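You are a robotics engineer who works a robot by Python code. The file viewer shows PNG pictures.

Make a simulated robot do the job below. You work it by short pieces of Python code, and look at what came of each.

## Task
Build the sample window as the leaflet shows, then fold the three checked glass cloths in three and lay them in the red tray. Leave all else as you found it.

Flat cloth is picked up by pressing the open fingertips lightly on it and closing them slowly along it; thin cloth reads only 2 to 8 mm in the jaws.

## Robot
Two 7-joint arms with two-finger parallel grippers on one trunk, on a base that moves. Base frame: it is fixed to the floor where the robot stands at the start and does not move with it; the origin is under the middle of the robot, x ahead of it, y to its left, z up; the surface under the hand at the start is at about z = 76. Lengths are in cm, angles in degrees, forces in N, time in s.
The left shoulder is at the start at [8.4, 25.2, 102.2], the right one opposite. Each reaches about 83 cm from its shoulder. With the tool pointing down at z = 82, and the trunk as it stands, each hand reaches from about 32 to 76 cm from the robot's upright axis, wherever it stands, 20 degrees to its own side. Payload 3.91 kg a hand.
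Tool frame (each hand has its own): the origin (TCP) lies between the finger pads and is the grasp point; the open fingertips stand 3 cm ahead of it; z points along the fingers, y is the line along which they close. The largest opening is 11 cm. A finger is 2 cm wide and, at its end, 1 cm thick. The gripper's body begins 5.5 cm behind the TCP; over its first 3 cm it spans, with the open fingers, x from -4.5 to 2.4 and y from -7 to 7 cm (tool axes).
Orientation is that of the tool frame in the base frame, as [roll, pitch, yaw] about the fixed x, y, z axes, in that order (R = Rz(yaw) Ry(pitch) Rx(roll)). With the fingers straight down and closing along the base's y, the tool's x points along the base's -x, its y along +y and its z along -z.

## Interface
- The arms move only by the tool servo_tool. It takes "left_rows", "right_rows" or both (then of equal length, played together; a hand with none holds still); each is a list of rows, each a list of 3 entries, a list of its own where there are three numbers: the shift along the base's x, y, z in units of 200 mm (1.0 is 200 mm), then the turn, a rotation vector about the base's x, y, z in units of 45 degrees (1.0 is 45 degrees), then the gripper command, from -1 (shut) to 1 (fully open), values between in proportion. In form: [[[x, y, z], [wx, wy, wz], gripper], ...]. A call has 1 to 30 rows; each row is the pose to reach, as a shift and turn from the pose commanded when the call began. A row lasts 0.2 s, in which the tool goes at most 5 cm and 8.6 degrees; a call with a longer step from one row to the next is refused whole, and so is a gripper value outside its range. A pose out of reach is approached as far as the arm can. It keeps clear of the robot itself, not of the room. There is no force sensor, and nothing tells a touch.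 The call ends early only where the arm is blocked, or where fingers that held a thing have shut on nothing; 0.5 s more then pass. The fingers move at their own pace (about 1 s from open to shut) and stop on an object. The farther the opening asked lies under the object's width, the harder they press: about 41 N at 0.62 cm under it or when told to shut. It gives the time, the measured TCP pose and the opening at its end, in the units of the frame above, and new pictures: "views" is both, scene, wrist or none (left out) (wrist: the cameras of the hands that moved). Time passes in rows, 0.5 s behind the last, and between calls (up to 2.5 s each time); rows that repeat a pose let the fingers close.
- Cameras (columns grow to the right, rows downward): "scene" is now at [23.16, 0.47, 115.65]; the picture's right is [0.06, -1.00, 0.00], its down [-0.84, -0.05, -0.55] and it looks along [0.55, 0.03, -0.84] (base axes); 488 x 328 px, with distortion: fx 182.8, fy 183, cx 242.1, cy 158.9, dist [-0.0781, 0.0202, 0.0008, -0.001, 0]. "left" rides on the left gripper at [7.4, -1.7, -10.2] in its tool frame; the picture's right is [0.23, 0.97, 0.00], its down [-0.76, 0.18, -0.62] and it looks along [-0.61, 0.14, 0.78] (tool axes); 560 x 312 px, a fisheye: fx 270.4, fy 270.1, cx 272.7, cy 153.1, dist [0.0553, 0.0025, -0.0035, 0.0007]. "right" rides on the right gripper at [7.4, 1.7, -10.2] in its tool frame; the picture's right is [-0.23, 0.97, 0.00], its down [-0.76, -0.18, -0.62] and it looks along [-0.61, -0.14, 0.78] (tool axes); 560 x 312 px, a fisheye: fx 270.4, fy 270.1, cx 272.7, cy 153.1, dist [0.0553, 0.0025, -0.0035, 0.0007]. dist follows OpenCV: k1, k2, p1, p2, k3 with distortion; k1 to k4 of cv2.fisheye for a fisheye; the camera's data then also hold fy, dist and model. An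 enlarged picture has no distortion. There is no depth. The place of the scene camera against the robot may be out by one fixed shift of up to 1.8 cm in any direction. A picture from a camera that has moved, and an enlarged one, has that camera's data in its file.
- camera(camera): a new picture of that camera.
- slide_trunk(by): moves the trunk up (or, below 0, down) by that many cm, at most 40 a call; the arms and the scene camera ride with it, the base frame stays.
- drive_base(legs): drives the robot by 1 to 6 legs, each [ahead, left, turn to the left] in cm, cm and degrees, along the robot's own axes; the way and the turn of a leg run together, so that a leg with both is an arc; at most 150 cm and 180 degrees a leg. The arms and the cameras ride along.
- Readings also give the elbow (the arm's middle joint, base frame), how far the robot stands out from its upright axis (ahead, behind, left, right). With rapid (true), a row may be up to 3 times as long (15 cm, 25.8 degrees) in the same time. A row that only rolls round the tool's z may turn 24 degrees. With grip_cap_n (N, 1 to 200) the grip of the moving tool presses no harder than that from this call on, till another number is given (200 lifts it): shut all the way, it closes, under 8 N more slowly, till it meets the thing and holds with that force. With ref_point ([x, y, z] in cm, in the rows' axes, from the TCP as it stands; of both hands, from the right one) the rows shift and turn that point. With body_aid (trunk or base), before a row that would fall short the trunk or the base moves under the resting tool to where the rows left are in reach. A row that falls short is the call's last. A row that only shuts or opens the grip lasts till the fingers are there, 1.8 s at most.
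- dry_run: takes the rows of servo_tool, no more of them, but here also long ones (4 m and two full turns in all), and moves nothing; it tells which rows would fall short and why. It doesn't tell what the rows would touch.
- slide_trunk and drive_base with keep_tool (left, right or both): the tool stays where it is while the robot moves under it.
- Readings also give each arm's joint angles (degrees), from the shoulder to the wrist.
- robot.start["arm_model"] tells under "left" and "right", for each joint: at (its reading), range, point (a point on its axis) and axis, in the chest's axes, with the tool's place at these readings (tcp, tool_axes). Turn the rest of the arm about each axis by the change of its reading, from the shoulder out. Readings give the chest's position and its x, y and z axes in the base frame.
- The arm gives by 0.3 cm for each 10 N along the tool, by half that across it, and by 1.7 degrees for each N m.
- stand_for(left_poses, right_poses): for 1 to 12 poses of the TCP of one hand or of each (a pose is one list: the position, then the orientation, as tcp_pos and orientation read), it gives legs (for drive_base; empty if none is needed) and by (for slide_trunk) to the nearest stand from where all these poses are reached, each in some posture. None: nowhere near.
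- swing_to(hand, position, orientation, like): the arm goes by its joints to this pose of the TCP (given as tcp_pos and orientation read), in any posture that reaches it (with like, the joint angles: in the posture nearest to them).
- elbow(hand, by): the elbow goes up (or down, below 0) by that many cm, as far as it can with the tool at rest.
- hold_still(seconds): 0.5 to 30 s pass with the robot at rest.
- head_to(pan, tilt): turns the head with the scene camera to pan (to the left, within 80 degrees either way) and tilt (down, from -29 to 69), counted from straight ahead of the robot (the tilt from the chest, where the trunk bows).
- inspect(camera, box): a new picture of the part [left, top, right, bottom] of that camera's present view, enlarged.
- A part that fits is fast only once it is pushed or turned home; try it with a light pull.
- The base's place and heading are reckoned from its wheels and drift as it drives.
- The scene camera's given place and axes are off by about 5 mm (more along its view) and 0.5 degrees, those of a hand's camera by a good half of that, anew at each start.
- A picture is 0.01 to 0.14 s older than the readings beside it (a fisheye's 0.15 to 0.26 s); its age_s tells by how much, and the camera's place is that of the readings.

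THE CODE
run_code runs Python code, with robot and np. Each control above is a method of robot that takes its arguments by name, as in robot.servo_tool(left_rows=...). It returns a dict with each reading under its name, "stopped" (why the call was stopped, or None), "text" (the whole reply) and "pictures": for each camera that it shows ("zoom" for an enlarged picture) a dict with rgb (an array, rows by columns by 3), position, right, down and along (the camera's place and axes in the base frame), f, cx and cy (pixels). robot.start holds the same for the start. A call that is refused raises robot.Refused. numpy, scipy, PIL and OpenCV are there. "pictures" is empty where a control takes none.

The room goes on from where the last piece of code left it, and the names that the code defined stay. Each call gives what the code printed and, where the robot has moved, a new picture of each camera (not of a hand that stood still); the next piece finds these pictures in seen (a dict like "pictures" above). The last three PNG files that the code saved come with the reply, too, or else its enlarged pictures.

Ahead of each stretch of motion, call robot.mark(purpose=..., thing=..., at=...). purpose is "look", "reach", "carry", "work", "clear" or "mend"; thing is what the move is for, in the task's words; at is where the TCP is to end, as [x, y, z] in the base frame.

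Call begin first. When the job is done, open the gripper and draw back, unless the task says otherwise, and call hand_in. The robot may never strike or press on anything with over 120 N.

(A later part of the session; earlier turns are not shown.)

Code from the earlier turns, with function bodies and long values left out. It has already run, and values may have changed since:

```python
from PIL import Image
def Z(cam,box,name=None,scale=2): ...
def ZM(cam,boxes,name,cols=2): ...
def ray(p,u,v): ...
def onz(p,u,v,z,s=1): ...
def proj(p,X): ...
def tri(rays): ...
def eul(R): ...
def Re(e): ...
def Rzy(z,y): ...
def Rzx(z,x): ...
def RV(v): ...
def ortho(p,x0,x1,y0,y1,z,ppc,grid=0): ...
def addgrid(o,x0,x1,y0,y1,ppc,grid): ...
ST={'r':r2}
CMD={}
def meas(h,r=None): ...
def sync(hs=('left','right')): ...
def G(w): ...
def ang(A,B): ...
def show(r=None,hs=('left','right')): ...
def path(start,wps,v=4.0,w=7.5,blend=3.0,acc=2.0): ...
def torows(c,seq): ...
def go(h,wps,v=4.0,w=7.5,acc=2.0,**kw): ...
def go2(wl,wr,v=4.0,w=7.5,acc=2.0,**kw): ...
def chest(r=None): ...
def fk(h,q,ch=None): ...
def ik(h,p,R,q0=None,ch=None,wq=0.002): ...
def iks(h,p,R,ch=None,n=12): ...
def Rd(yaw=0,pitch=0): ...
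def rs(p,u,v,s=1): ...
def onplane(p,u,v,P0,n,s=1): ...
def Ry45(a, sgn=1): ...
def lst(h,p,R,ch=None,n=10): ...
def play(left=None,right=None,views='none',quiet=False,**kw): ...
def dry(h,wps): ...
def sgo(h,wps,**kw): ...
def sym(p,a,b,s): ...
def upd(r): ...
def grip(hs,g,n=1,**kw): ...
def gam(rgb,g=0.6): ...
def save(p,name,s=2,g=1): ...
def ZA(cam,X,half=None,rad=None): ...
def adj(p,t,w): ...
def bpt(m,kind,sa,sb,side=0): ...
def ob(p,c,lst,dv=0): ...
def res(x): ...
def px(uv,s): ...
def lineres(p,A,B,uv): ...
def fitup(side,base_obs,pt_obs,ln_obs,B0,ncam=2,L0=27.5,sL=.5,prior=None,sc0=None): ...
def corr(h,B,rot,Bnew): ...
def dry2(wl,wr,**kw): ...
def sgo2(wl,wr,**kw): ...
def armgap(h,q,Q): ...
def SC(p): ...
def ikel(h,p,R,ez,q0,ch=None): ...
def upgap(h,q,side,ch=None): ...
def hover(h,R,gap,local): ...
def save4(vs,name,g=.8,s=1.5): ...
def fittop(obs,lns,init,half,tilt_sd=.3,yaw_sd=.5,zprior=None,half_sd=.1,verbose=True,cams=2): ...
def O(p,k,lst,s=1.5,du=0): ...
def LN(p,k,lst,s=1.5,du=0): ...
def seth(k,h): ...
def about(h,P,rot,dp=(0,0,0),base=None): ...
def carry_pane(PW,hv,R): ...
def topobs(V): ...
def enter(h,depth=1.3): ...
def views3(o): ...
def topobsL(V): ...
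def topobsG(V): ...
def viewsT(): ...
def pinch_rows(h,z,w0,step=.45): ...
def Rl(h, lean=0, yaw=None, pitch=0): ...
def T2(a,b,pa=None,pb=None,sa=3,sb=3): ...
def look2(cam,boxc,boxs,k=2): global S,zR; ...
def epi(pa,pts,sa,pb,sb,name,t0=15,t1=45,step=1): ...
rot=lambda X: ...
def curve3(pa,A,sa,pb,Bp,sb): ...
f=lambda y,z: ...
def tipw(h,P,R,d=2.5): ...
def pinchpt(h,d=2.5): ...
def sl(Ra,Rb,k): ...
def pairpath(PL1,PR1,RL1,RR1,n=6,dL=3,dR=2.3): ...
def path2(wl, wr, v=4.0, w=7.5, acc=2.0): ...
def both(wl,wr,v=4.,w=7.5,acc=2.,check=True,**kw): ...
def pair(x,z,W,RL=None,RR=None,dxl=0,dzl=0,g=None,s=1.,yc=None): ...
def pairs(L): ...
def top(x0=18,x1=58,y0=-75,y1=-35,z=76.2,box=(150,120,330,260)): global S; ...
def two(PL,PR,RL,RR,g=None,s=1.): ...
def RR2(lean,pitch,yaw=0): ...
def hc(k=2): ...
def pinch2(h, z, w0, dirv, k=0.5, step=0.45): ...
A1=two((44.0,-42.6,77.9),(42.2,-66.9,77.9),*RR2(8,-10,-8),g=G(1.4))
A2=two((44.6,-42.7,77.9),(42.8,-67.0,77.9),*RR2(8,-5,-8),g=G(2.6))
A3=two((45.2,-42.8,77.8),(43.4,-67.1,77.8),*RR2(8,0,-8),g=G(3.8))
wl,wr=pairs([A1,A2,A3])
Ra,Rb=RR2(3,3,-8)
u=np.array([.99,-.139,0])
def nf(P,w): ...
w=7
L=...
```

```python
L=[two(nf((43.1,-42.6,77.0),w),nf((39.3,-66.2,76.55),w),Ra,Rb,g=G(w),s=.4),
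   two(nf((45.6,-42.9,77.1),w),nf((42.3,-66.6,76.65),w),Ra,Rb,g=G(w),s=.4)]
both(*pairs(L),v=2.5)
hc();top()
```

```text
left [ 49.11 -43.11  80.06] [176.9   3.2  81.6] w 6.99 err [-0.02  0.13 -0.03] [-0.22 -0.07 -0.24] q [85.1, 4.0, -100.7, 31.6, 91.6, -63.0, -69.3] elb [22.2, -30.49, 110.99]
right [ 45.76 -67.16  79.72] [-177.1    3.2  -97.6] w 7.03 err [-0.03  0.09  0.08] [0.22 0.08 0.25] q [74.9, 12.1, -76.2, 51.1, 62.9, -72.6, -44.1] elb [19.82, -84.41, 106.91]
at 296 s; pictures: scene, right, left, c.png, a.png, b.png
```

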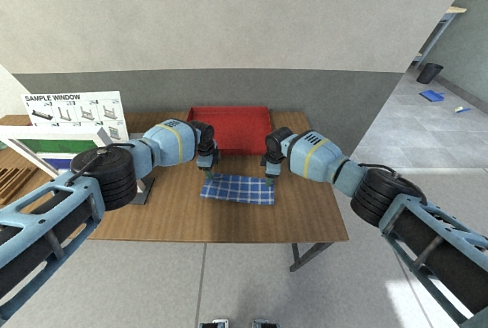

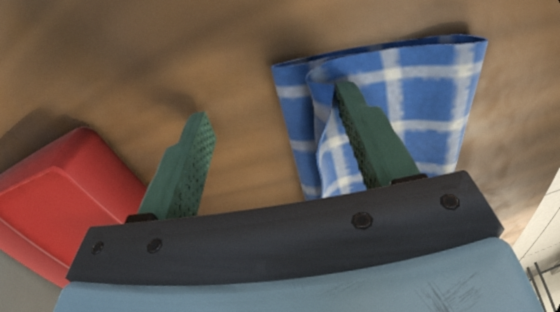

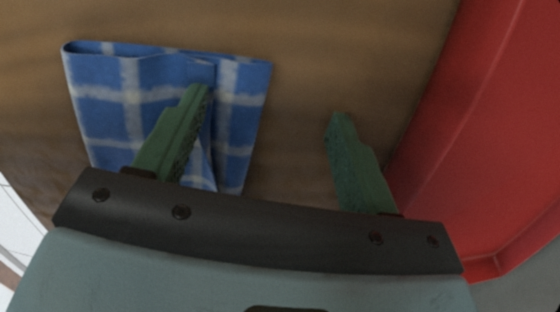

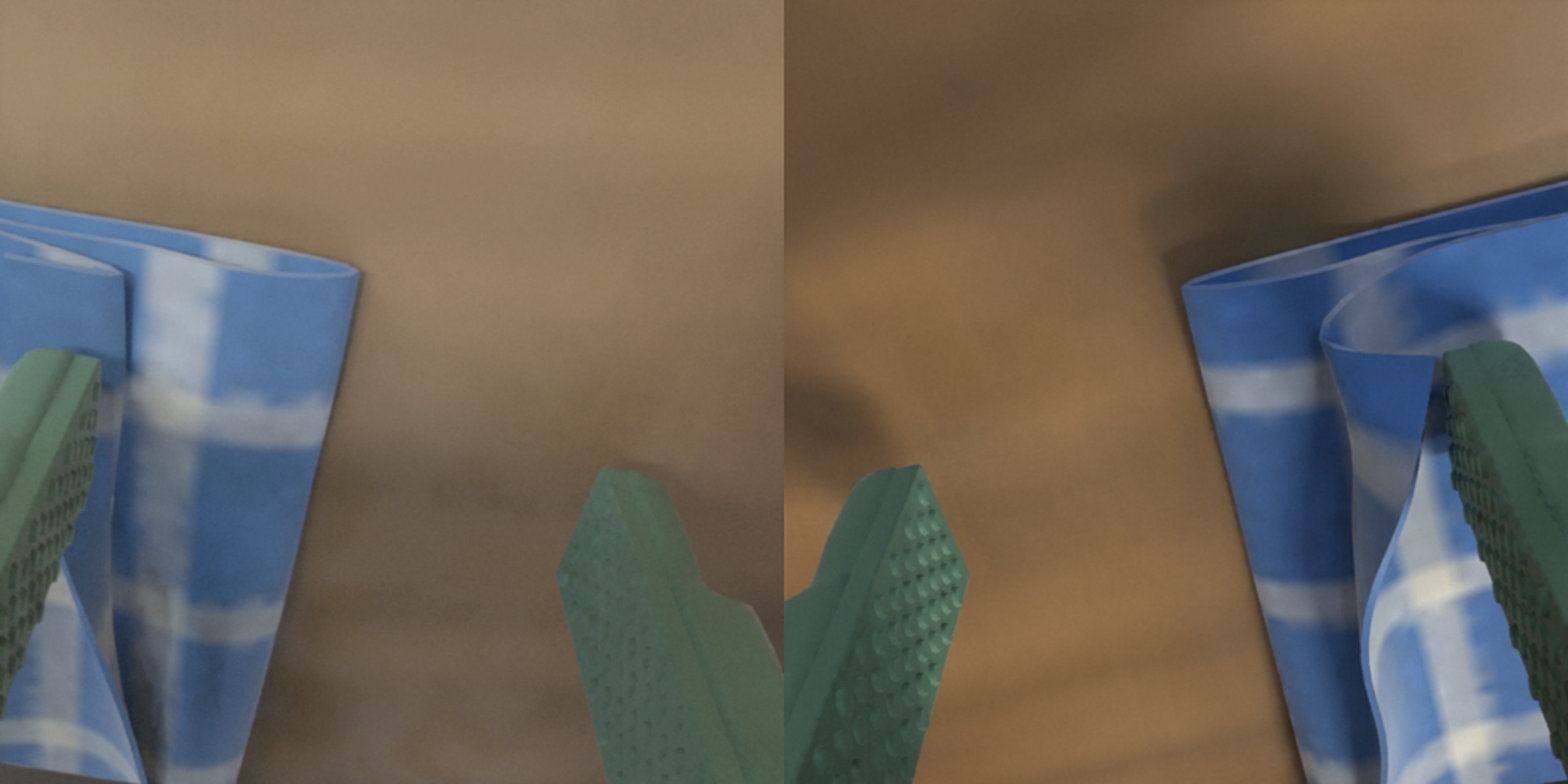

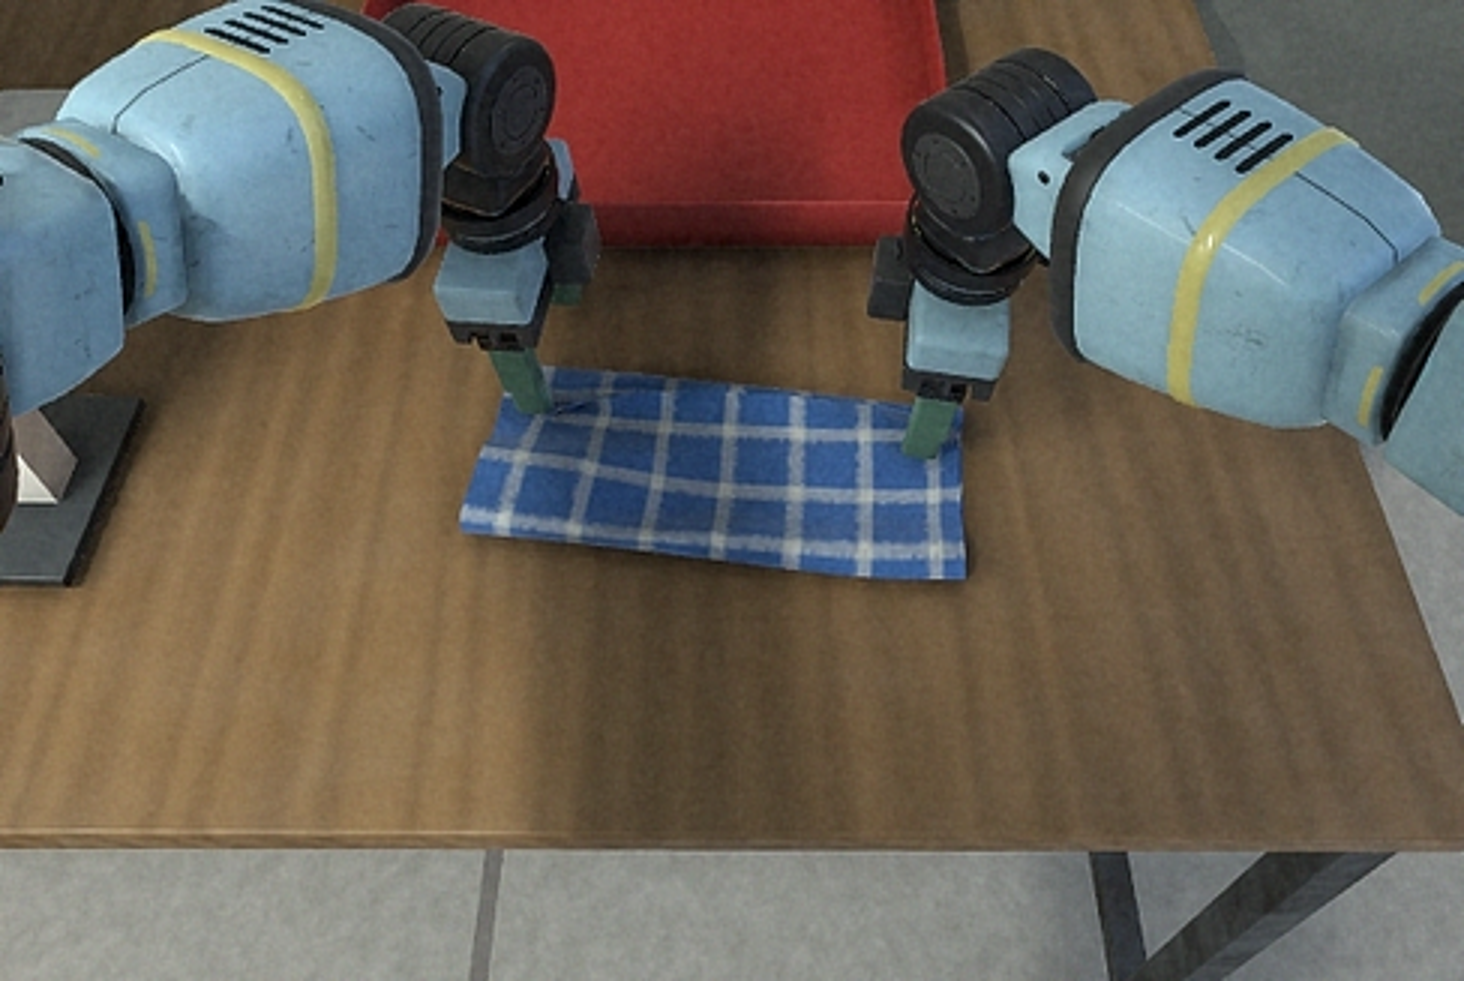

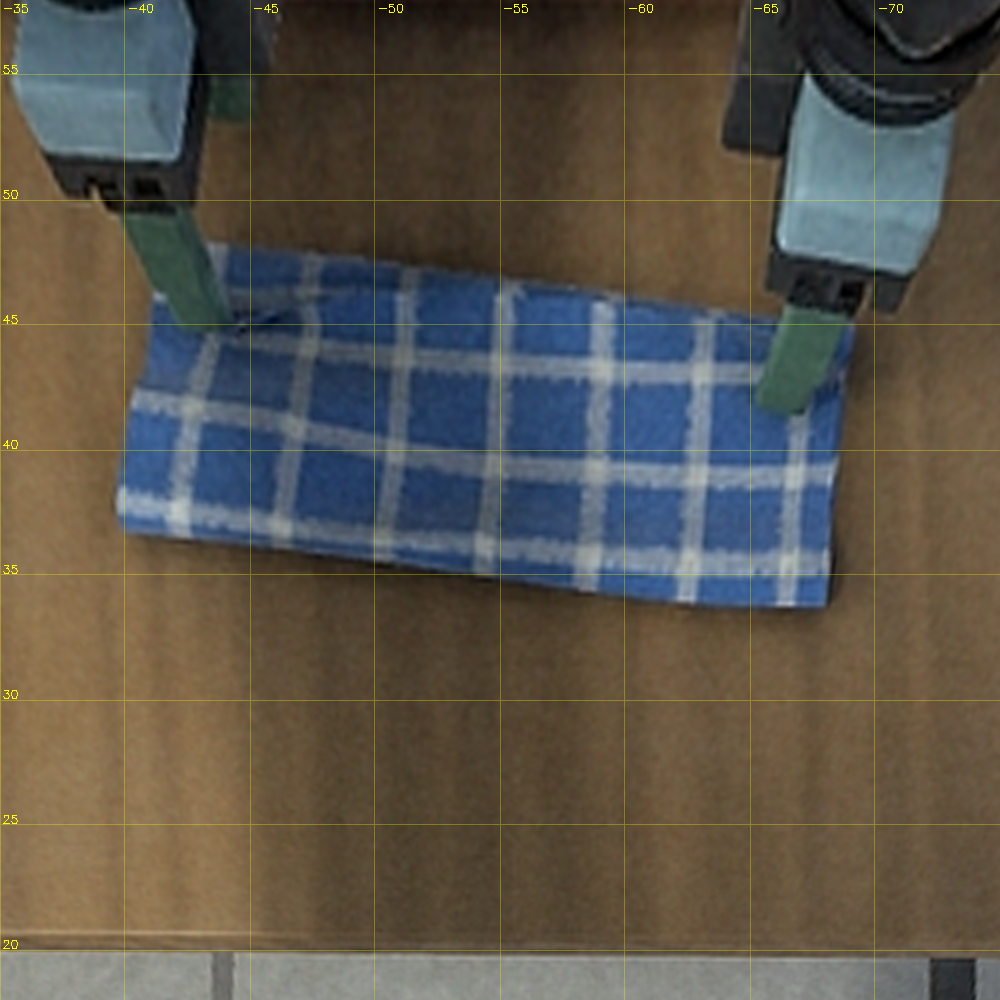

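```python
Ra2,Rb2=RR2(3,9,-8)
def nf2(P,w,R):
    y=R[:,1]*np.sign(R[0,1]);return np.array(P,float)+y*(w/2+.2)
L=[two(nf2((48.0,-43.2,77.0),w,Ra2),nf2((44.9,-66.9,77.0),w,Rb2),Ra2,Rb2,g=G(w),s=.4),
   two(nf2((49.0,-43.4,78.0),w,Ra2),nf2((46,-67.1,78.0),w,Rb2),Ra2,Rb2,g=G(w),s=.6),
   two((50.0,-41,84.0),(47,-69,84.0),*RR2(3,9,-8),g=G(5))]
both(*pairs(L),v=2.5)
hc();top()
```

```text
left [ 49.57 -40.73  86.99] [170.9   2.9  81.6] w 5.02 err [0.01 0.05 0.03] [ 0.05 -0.1   0.07] q [94.1, 17.5, -103.7, 57.0, 87.7, -61.1, -56.1] elb [22.91, -22.6, 116.11]
right [ 46.52 -69.08  87.04] [-171.1    3.1  -97.5] w 5.02 err [0.01 0.01 0.08] [0.15 0.09 0.04] q [78.6, 20.6, -74.7, 68.0, 60.0, -77.8, -36.7] elb [19.9, -89.2, 109.3]
at 298 s; pictures: scene, right, left, c.png, a.png, b.png
```

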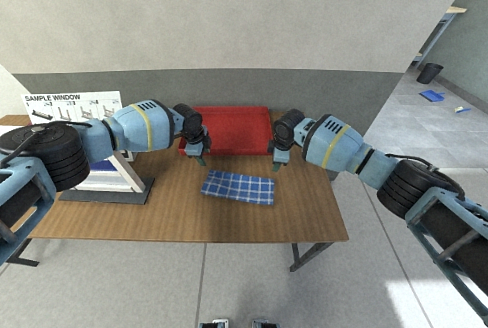

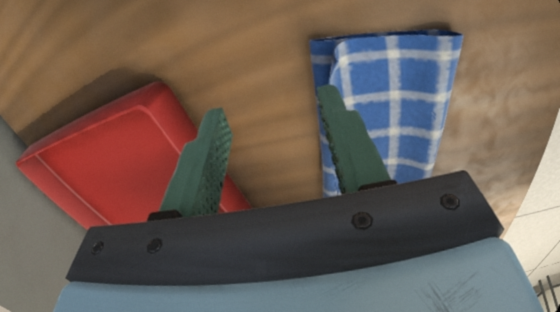

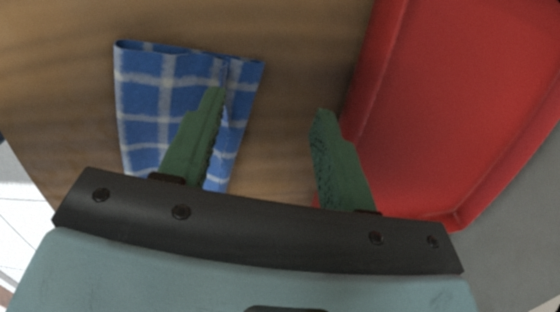

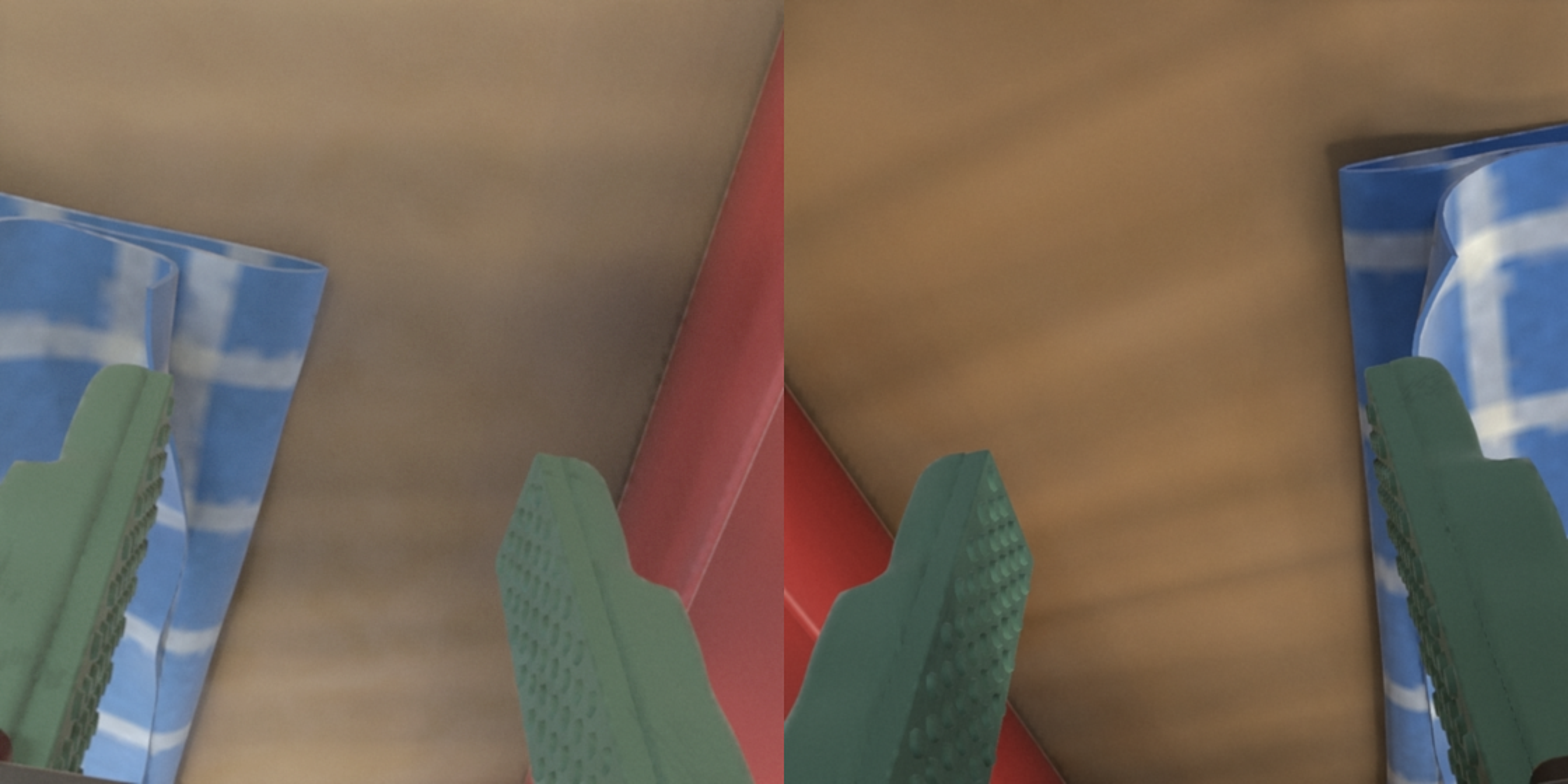

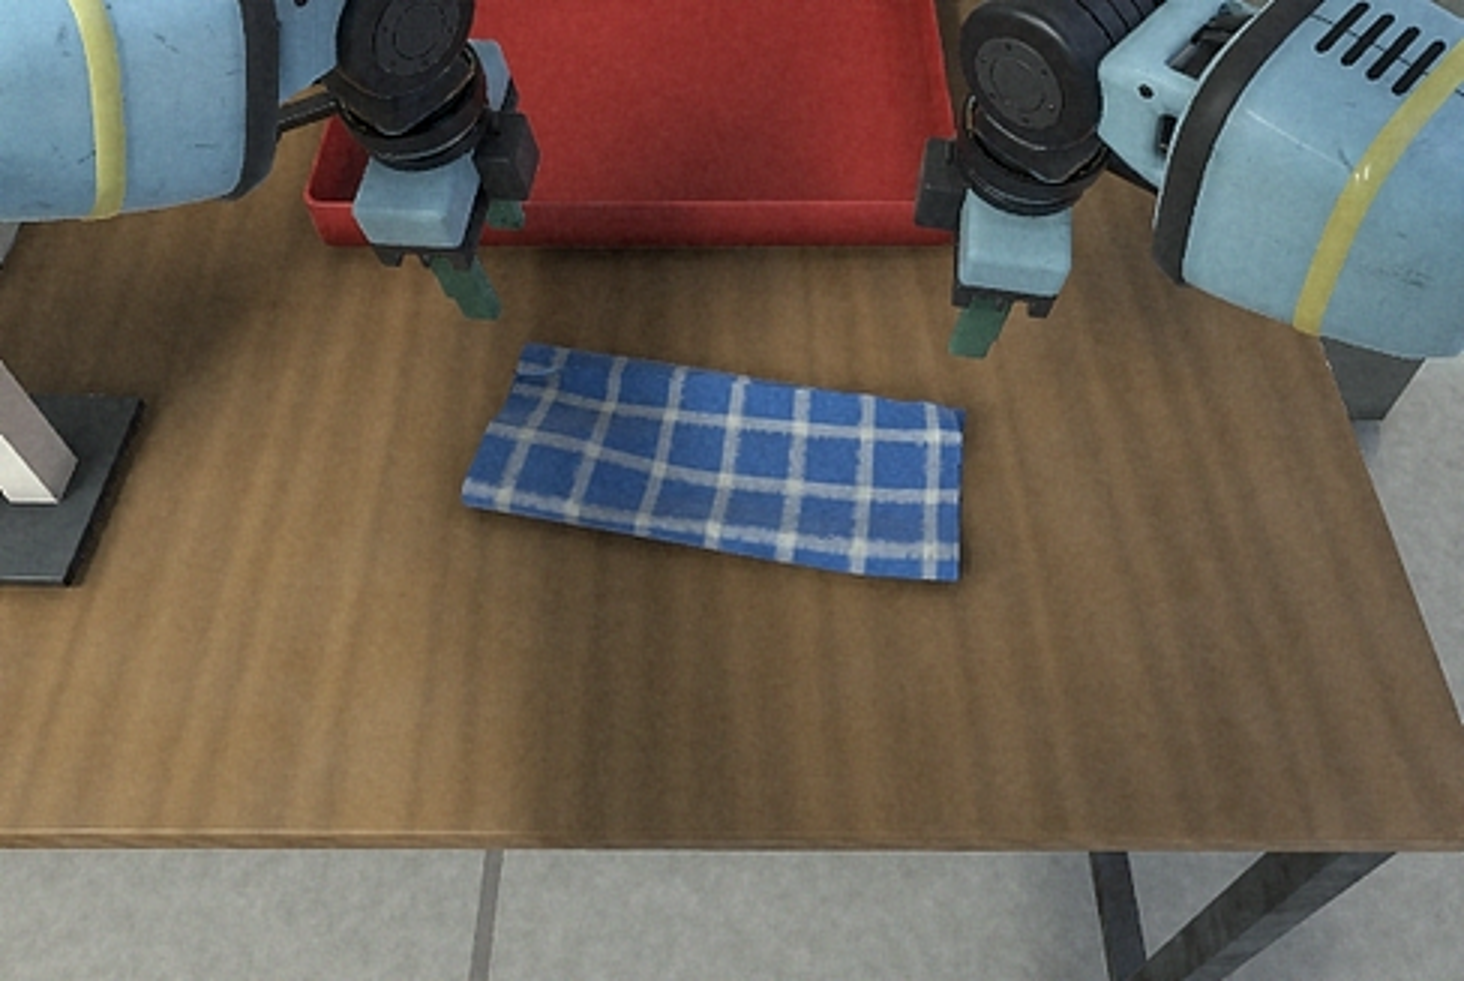

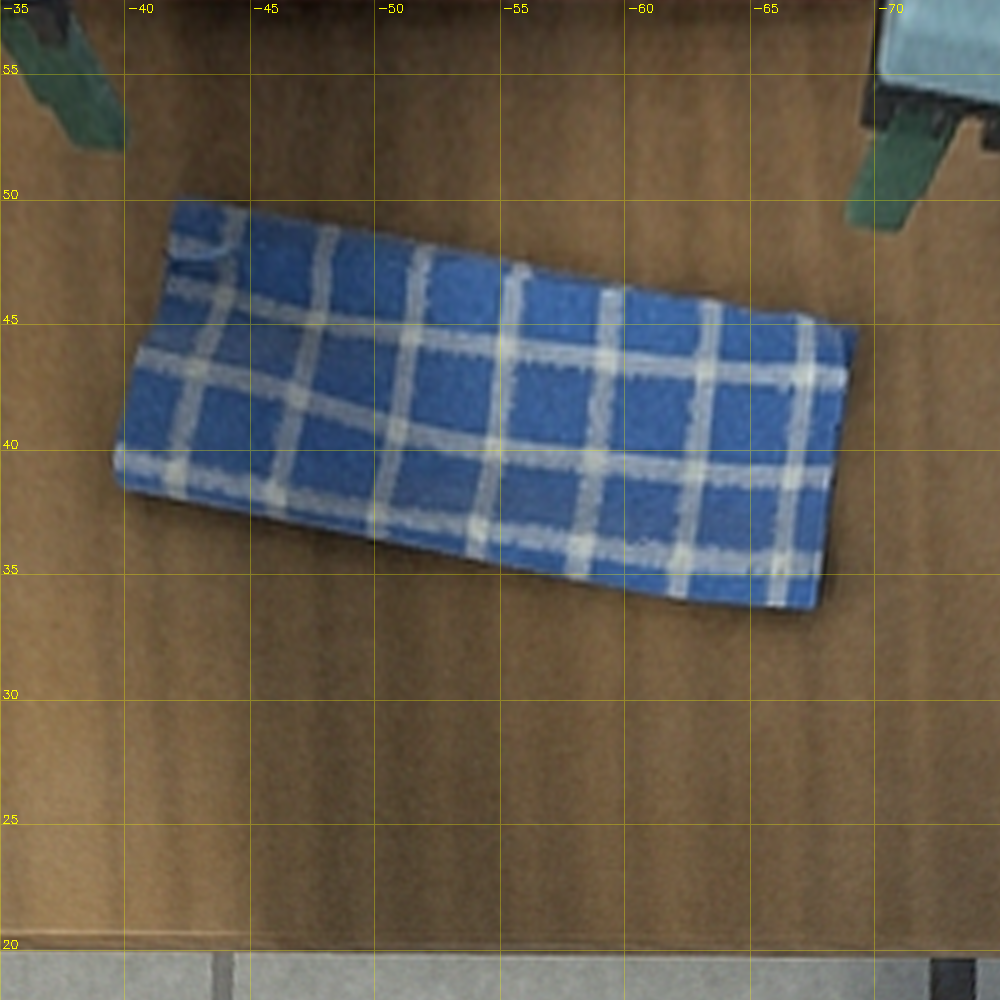

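```python
ST_=SC(robot.inspect(camera='scene',box=[170,95,290,170])['pictures']['zoom']);save(ST_,'a.png',3)
Image.fromarray(np.hstack([ortho(ST_,52,97,-75,-23,76.4,14,5),ortho(ST_,52,97,-75,-23,80,14,5)])).save('b.png')
```

```text
at 298 s; pictures: a.png, b.png
```

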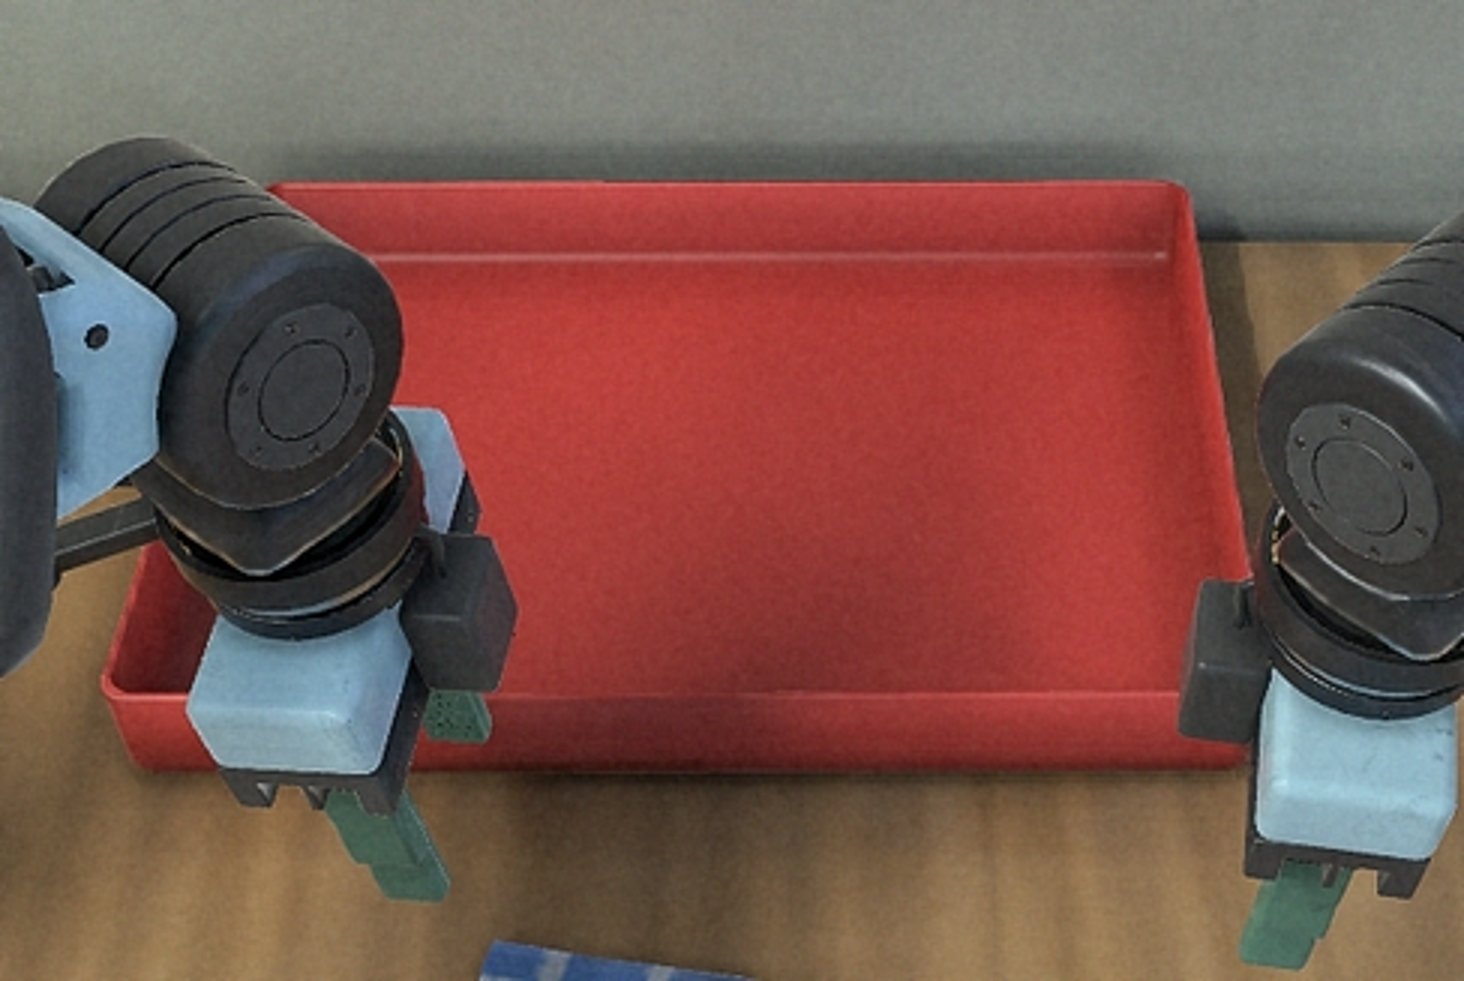

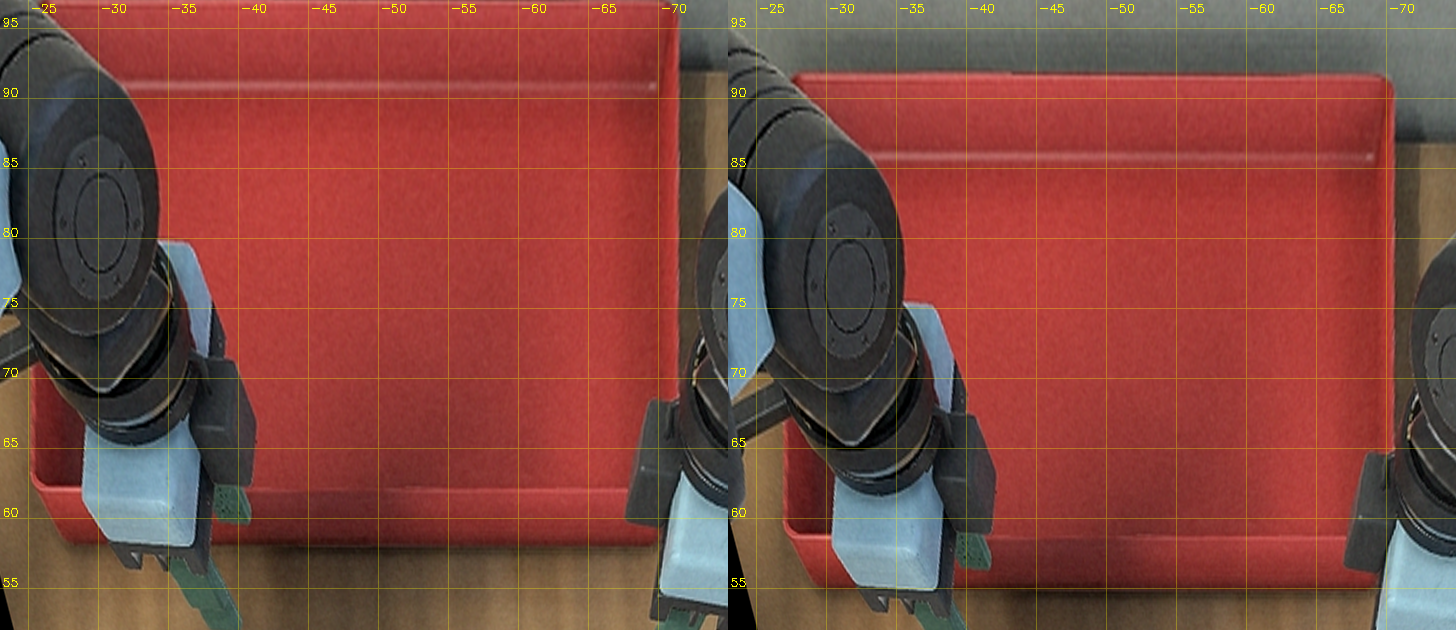

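```python
def segbox(a,b,lo,hi):
    t=np.linspace(0,1,40)[:,None];P=a+(b-a)*t
    return np.linalg.norm(np.maximum(0,np.maximum(lo-P,P-hi)),axis=1).min()
WIN=(np.array([37.5,-18.7,76]),np.array([42.5,15.5,107.6]));LEAF=(np.array([55,-7,76]),np.array([75,37,103.5]))
def clear(h,q,ch=None):
    p,R,pts=fk(h,q,ch);chain=[pts[1],pts[3],pts[5],p]
    return [round(min(segbox(chain[i],chain[i+1],*B) for i in range(3)),1) for B in (WIN,LEAF)]
c0,C0=chest();b0=np.array(ST['r']['robot x, y, heading'][:2])
for pitch in (0,20,30):
  for bx in (10,14,18):
    ch=(c0+np.array([bx-b0[0],0,0]),C0)
    for h,y in (('left',-42.5),('right',-61.5)):
        R=Rd(0,pitch);q,e=ik(h,tipw(h,(84.7,y,76.5),R,3),R,None,ch)
        print(pitch,bx,h,np.round(q),round(e,1),clear(h,q,ch),np.round(fk(h,q,ch)[2][3]))
for pitch in (20,30):
  for h,y in (('left',-44.5),('right',-64)):
    R=Rd(-10,pitch);q,e=ik(h,tipw(h,(42,y,76.5),R,3),R);print('pinch',pitch,h,np.round(q),round(e,1),clear(h,q),np.round(fk(h,q)[2][3]))
```

```text
0 10 left [ 84.  -4. -93.  11.  85. -50.  17.] 9.0 [np.float64(16.4), np.float64(30.1)] [ 44. -35. 111.]
0 10 right [ 80. -10. -49.  11.  40. -52.  19.] 10.1 [np.float64(52.0), np.float64(56.4)] [ 43. -72. 111.]
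0 14 left [ 84.  -5. -94.  11.  86. -55.  18.] 6.3 [np.float64(16.5), np.float64(30.0)] [ 48. -36. 111.]
0 14 right [ 79. -11. -47.  11.  38. -57.  20.] 7.4 [np.float64(52.4), np.float64(56.1)] [ 47. -72. 111.]
0 18 left [ 83.  -5. -93.  11.  86. -60.  18.] 3.6 [np.float64(16.7), np.float64(29.9)] [ 52. -36. 111.]
0 18 right [ 79. -11. -53.  11.  44. -62.  21.] 4.7 [np.float64(52.9), np.float64(55.8)] [ 51. -71. 111.]
20 10 left [ 82.  -5. -97.  11.  81. -39.  23.] 4.8 [np.float64(16.4), np.float64(30.5)] [ 43. -36. 110.]
20 10 right [ 78. -10. -58.  11.  39. -41.  26.] 6.0 [np.float64(51.0), np.float64(55.9)] [ 42. -72. 110.]
20 14 left [  82.   -6. -101.   11.   85.  -44.   23.] 1.8 [np.float64(16.5), np.float64(30.5)] [ 47. -36. 110.]
20 14 right [ 78. -12. -57.  11.  37. -46.  26.] 3.1 [np.float64(51.3), np.float64(55.5)] [ 46. -71. 110.]
20 18 left [  84.    4. -103.   33.   76.  -48.   40.] 0.0 [np.float64(13.0), np.float64(24.5)] [ 52. -30. 110.]
20 18 right [ 78. -12. -71.  11.  51. -50.  29.] 0.3 [np.float64(51.6), np.float64(54.7)] [ 50. -71. 109.]
30 10 left [  81.   -5. -102.   11.   78.  -32.   29.] 2.9 [np.float64(16.4), np.float64(30.8)] [ 43. -36. 109.]
30 10 right [ 76. -11. -57.  11.  31. -35.  31.] 4.3 [np.float64(50.4), np.float64(55.7)] [ 42. -71. 109.]
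30 14 left [  81.   -3. -106.   17.   78.  -37.   35.] 0.0 [np.float64(15.5), np.float64(29.2)] [ 47. -35. 109.]
30 14 right [ 76. -12. -58.  11.  30. -40.  32.] 1.3 [np.float64(50.5), np.float64(55.0)] [ 46. -71. 109.]
30 18 left [ 77.  12. -89.  49.  46. -49.  55.] 0.0 [np.float64(8.8), np.float64(19.9)] [ 50. -26. 107.]
30 18 right [ 70.  -1. -67.  39.  29. -53.  46.] 0.0 [np.float64(52.8), np.float64(54.5)] [ 49. -77. 105.]
pinch 20 left [ 71.  24. -84.  82.  44. -65.  55.] 0.0 [np.float64(16.6), np.float64(37.6)] [ 17. -19. 105.]
pinch 20 right [ 54.  12. -57.  77.  21. -82.  60.] 0.0 [np.float64(44.1), np.float64(58.5)] [ 13. -85.  98.]
pinch 30 left [ 59.  26. -73.  88.  25. -64.  56.] 0.0 [np.float64(19.1), np.float64(40.0)] [ 13. -18. 101.]
pinch 30 right [ 48.  12. -55.  83.   7. -79.  62.] 0.0 [np.float64(43.9), np.float64(58.6)] [ 10. -85.  96.]
at 298 s; pictures: none, as the robot has not moved
```

```python
Rp=Rd(-10.5,25)
def cpt(P,R,zt): # TCP so that the fingertips' touching edge is over P (x,y), TCP height zt
    o=3.2*R[:,2]+1.0*R[:,0];return np.array([P[0]-o[0],P[1]-o[1],zt])
tl=cpt((43.0,-43.8),Rp,82.0);tr=cpt((39.1,-65.6),Rp,82.0);print(tl,tr)
robot.mark(purpose='reach',thing='folded blue glass cloth',at=list(np.round(tr,1)))
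both([(tl+[2,1,3],sl(CMD['left'][1],Rp,.7),G(4)),(tl,Rp,G(4))],[(tr+[2,-1,3],sl(CMD['right'][1],Rp,.7),G(4)),(tr,Rp,G(4))],v=3)
def hortho(x0,x1,yl,yr,z,half=9):
    pl=robot.camera(camera='left')['pictures']['left'];pr_=robot.camera(camera='right')['pictures']['right']
    Image.fromarray(np.hstack([gam(ortho(pl,x0,x1,yl-half,yl+half,z,40,1),.7),ortho(pr_,x0,x1,yr-half,yr+half,z,40,1)])).save('b.png')
hortho(32,54,-44,-66,77.0)
```

```text
[ 42.56 -43.72  82.  ] [ 38.66 -65.52  82.  ]
left [ 42.57 -43.65  81.95] [179.8  25.  169.4] w 4.1 err [ 0.01  0.07 -0.05] [ 0.18 -0.03 -0.02] q [84.5, 26.0, -102.1, 85.1, 47.7, -55.8, 66.1] elb [20.11, -17.87, 111.41]
right [ 38.68 -65.43  82.04] [-179.9   25.1  169.6] w 4.1 err [0.02 0.09 0.04] [-0.11 -0.08  0.06] q [56.5, 20.2, -65.1, 90.9, 21.9, -84.4, 69.6] elb [13.0, -89.21, 99.6]
at 301 s; pictures: scene, right, left, b.png
```

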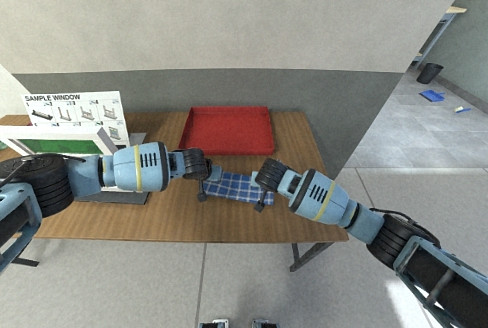

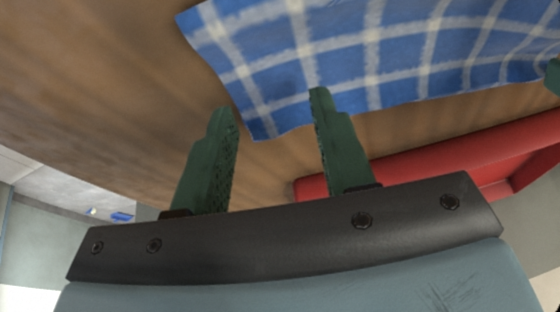

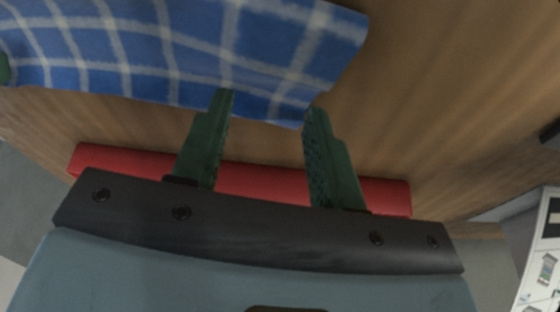

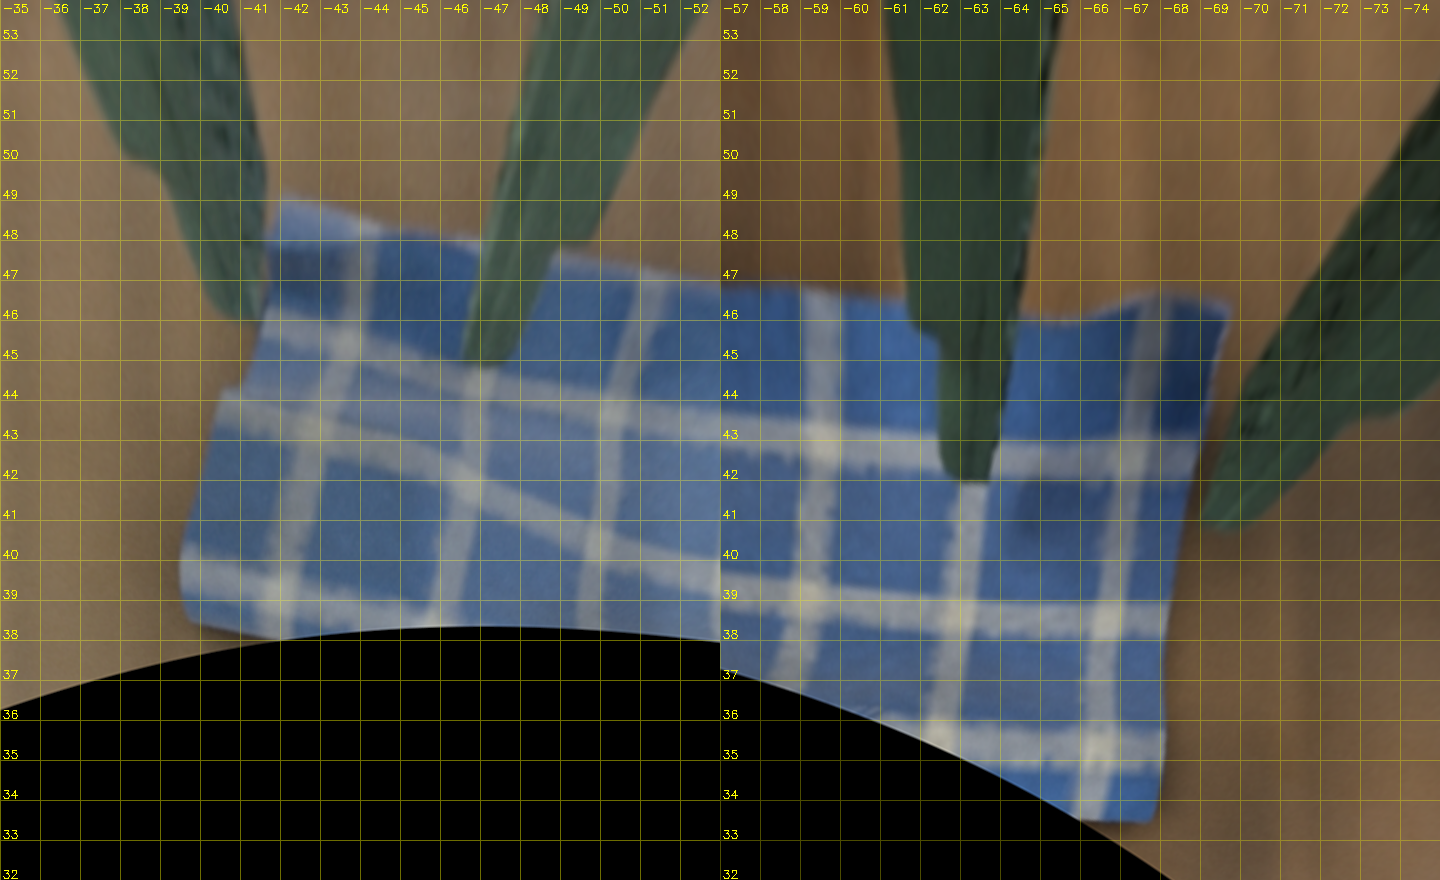

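```python
tl=cpt((43.7,-44.0),Rp,79.1);tr=cpt((39.5,-65.2),Rp,79.4)
robot.mark(purpose='reach',thing='folded blue glass cloth',at=list(np.round(tr,1)))
both([(tl+[0,0,1.2],Rp,None),(tl,Rp,None,.4)],[(tr+[0,0,1.2],Rp,None),(tr,Rp,None)],v=2.5)
hc();
```

```text
left [ 43.25 -43.85  79.19] [179.8  25.3 169.2] w 3.84 err [-0.01  0.07  0.09] [ 0.12 -0.33 -0.22] q [81.6, 23.5, -102.1, 79.1, 46.5, -52.4, 64.6] elb [19.9, -19.28, 109.82]
right [ 39.05 -65.05  79.48] [-179.8   25.1  169.7] w 3.91 err [-0.01  0.07  0.08] [-0.2  -0.07  0.12] q [56.0, 18.7, -66.9, 85.9, 20.9, -80.1, 70.1] elb [12.9, -88.3, 99.31]
at 303 s; pictures: scene, right, left, c.png
```

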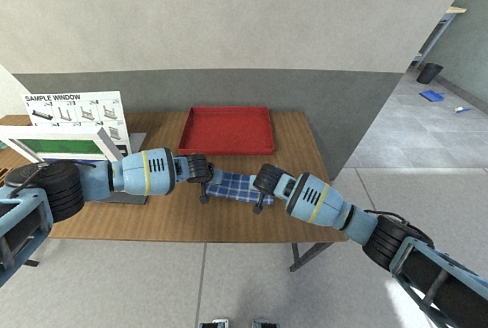

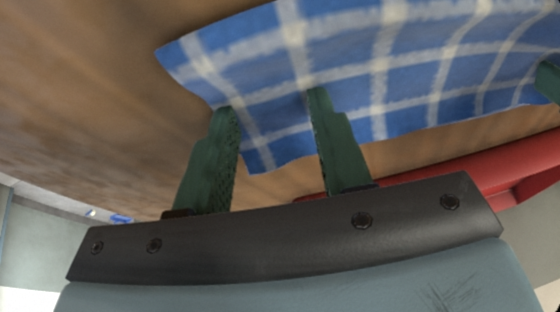

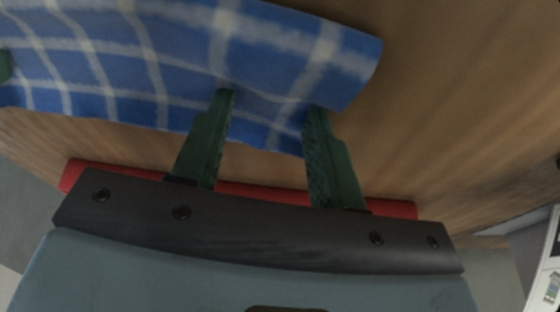

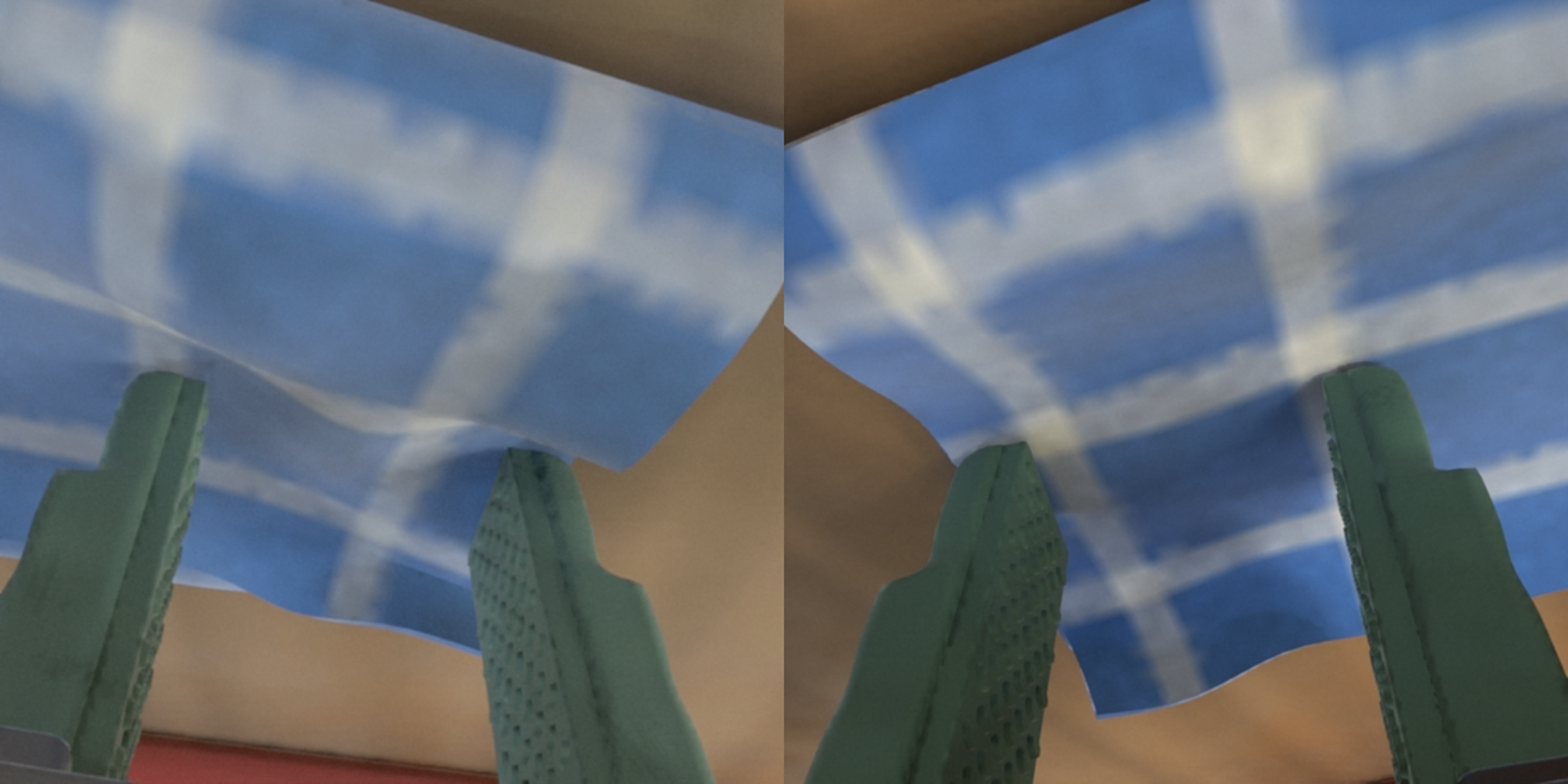

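```python
v_=np.array([.182,.983,0])
robot.mark(purpose='reach',thing='folded blue glass cloth',at=[39.3,-63.6,79.1])
play(left=pinch2('left',78.95,4.0,-v_,.47),right=pinch2('right',79.1,4.0,v_,.47))
hc();
```

```text
left [ 43.02 -45.43  79.17] [179.9  25.1 169.7] w 0.23 err [0.07 0.15 0.22] [ 0.07 -0.11  0.24] q [81.1, 21.4, -101.5, 78.2, 46.1, -53.7, 65.7] elb [20.1, -20.49, 109.4]
right [ 39.35 -63.48  79.37] [-179.9   25.4  169.4] w 0.68 err [-0.02 -0.02  0.27] [-0.16 -0.38 -0.14] q [56.3, 16.0, -67.1, 83.4, 19.9, -80.2, 70.5] elb [13.31, -86.71, 99.08]
at 306 s; pictures: scene, right, left, c.png
```

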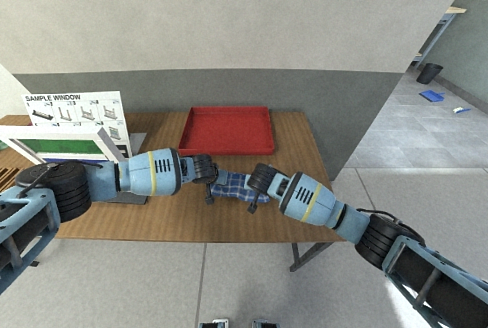

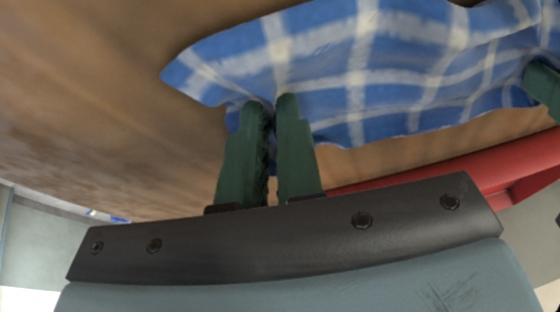

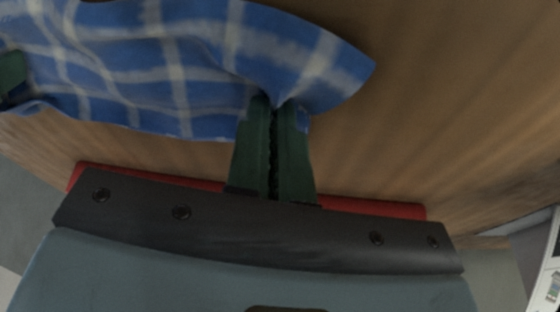

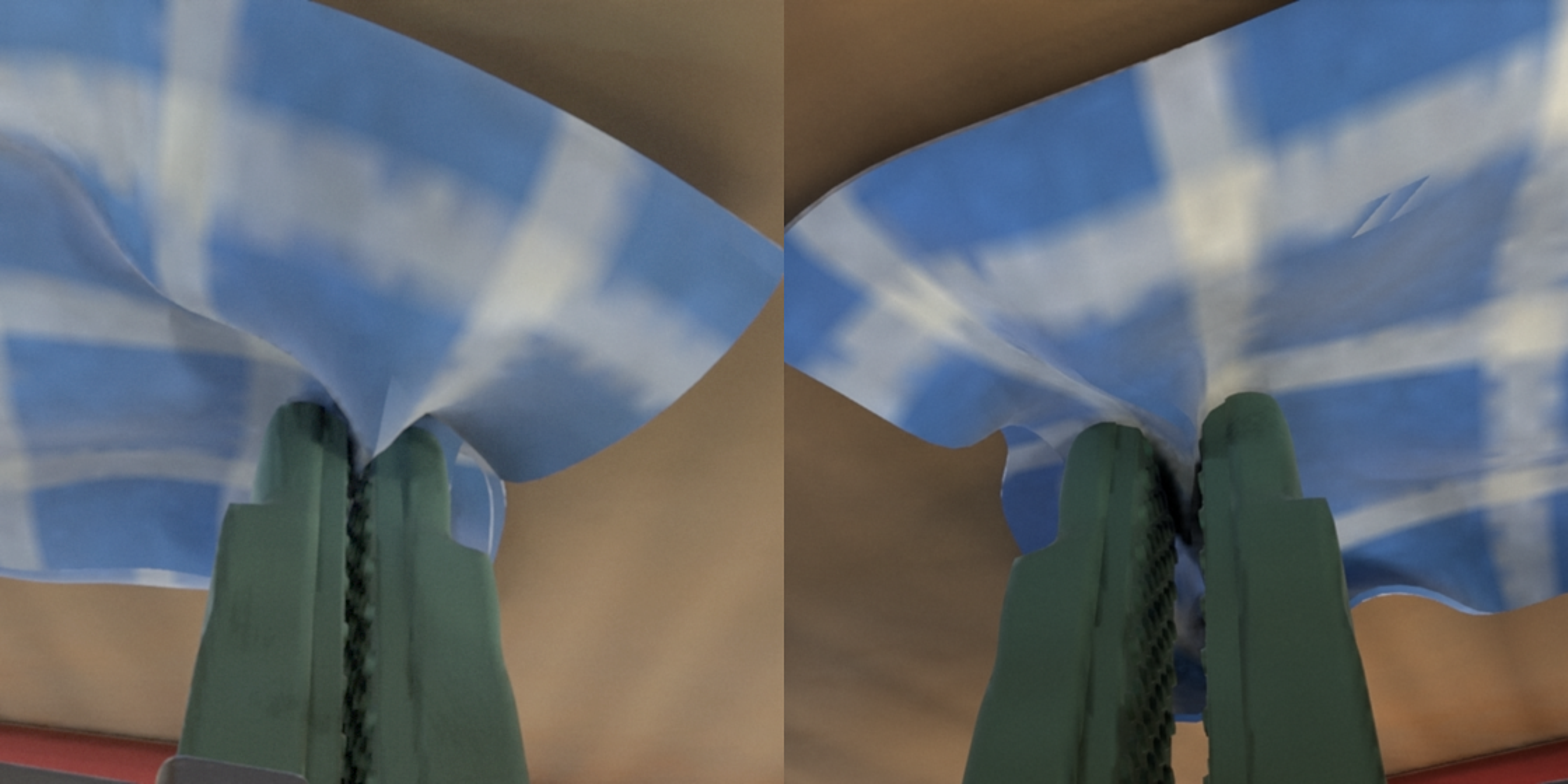

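```python
pl_,pr0=CMD['left'][0].copy(),CMD['right'][0].copy()
robot.mark(purpose='carry',thing='folded blue glass cloth',at=list(np.round(pr0+[2,0,5],1)))
both([(pl_+[0,0,1.5],None,None,.5),(pl_+[1.5,0,5]+v_*.3,None,None,.7)],[(pr0+[0,0,1.3],None,None),(pr0+[2.5,0,4.8]-v_*.3,None,None)],v=2.5)
hc();top()
```

```text
left [ 44.5  -45.21  83.98] [-179.9   25.   169.4] w 0.23 err [-0.01  0.08  0.03] [-0.09  0.02 -0.14] q [86.2, 23.2, -100.4, 81.5, 51.3, -56.8, 62.9] elb [21.0, -19.49, 112.18]
right [ 41.77 -63.59  83.97] [-179.9   25.2  169.4] w 0.38 err [-0.04  0.16  0.07] [-0.13 -0.18 -0.14] q [60.5, 15.6, -64.0, 84.2, 23.4, -84.5, 67.4] elb [15.01, -86.62, 100.91]
at 307 s; pictures: scene, right, left, c.png, a.png, b.png
```

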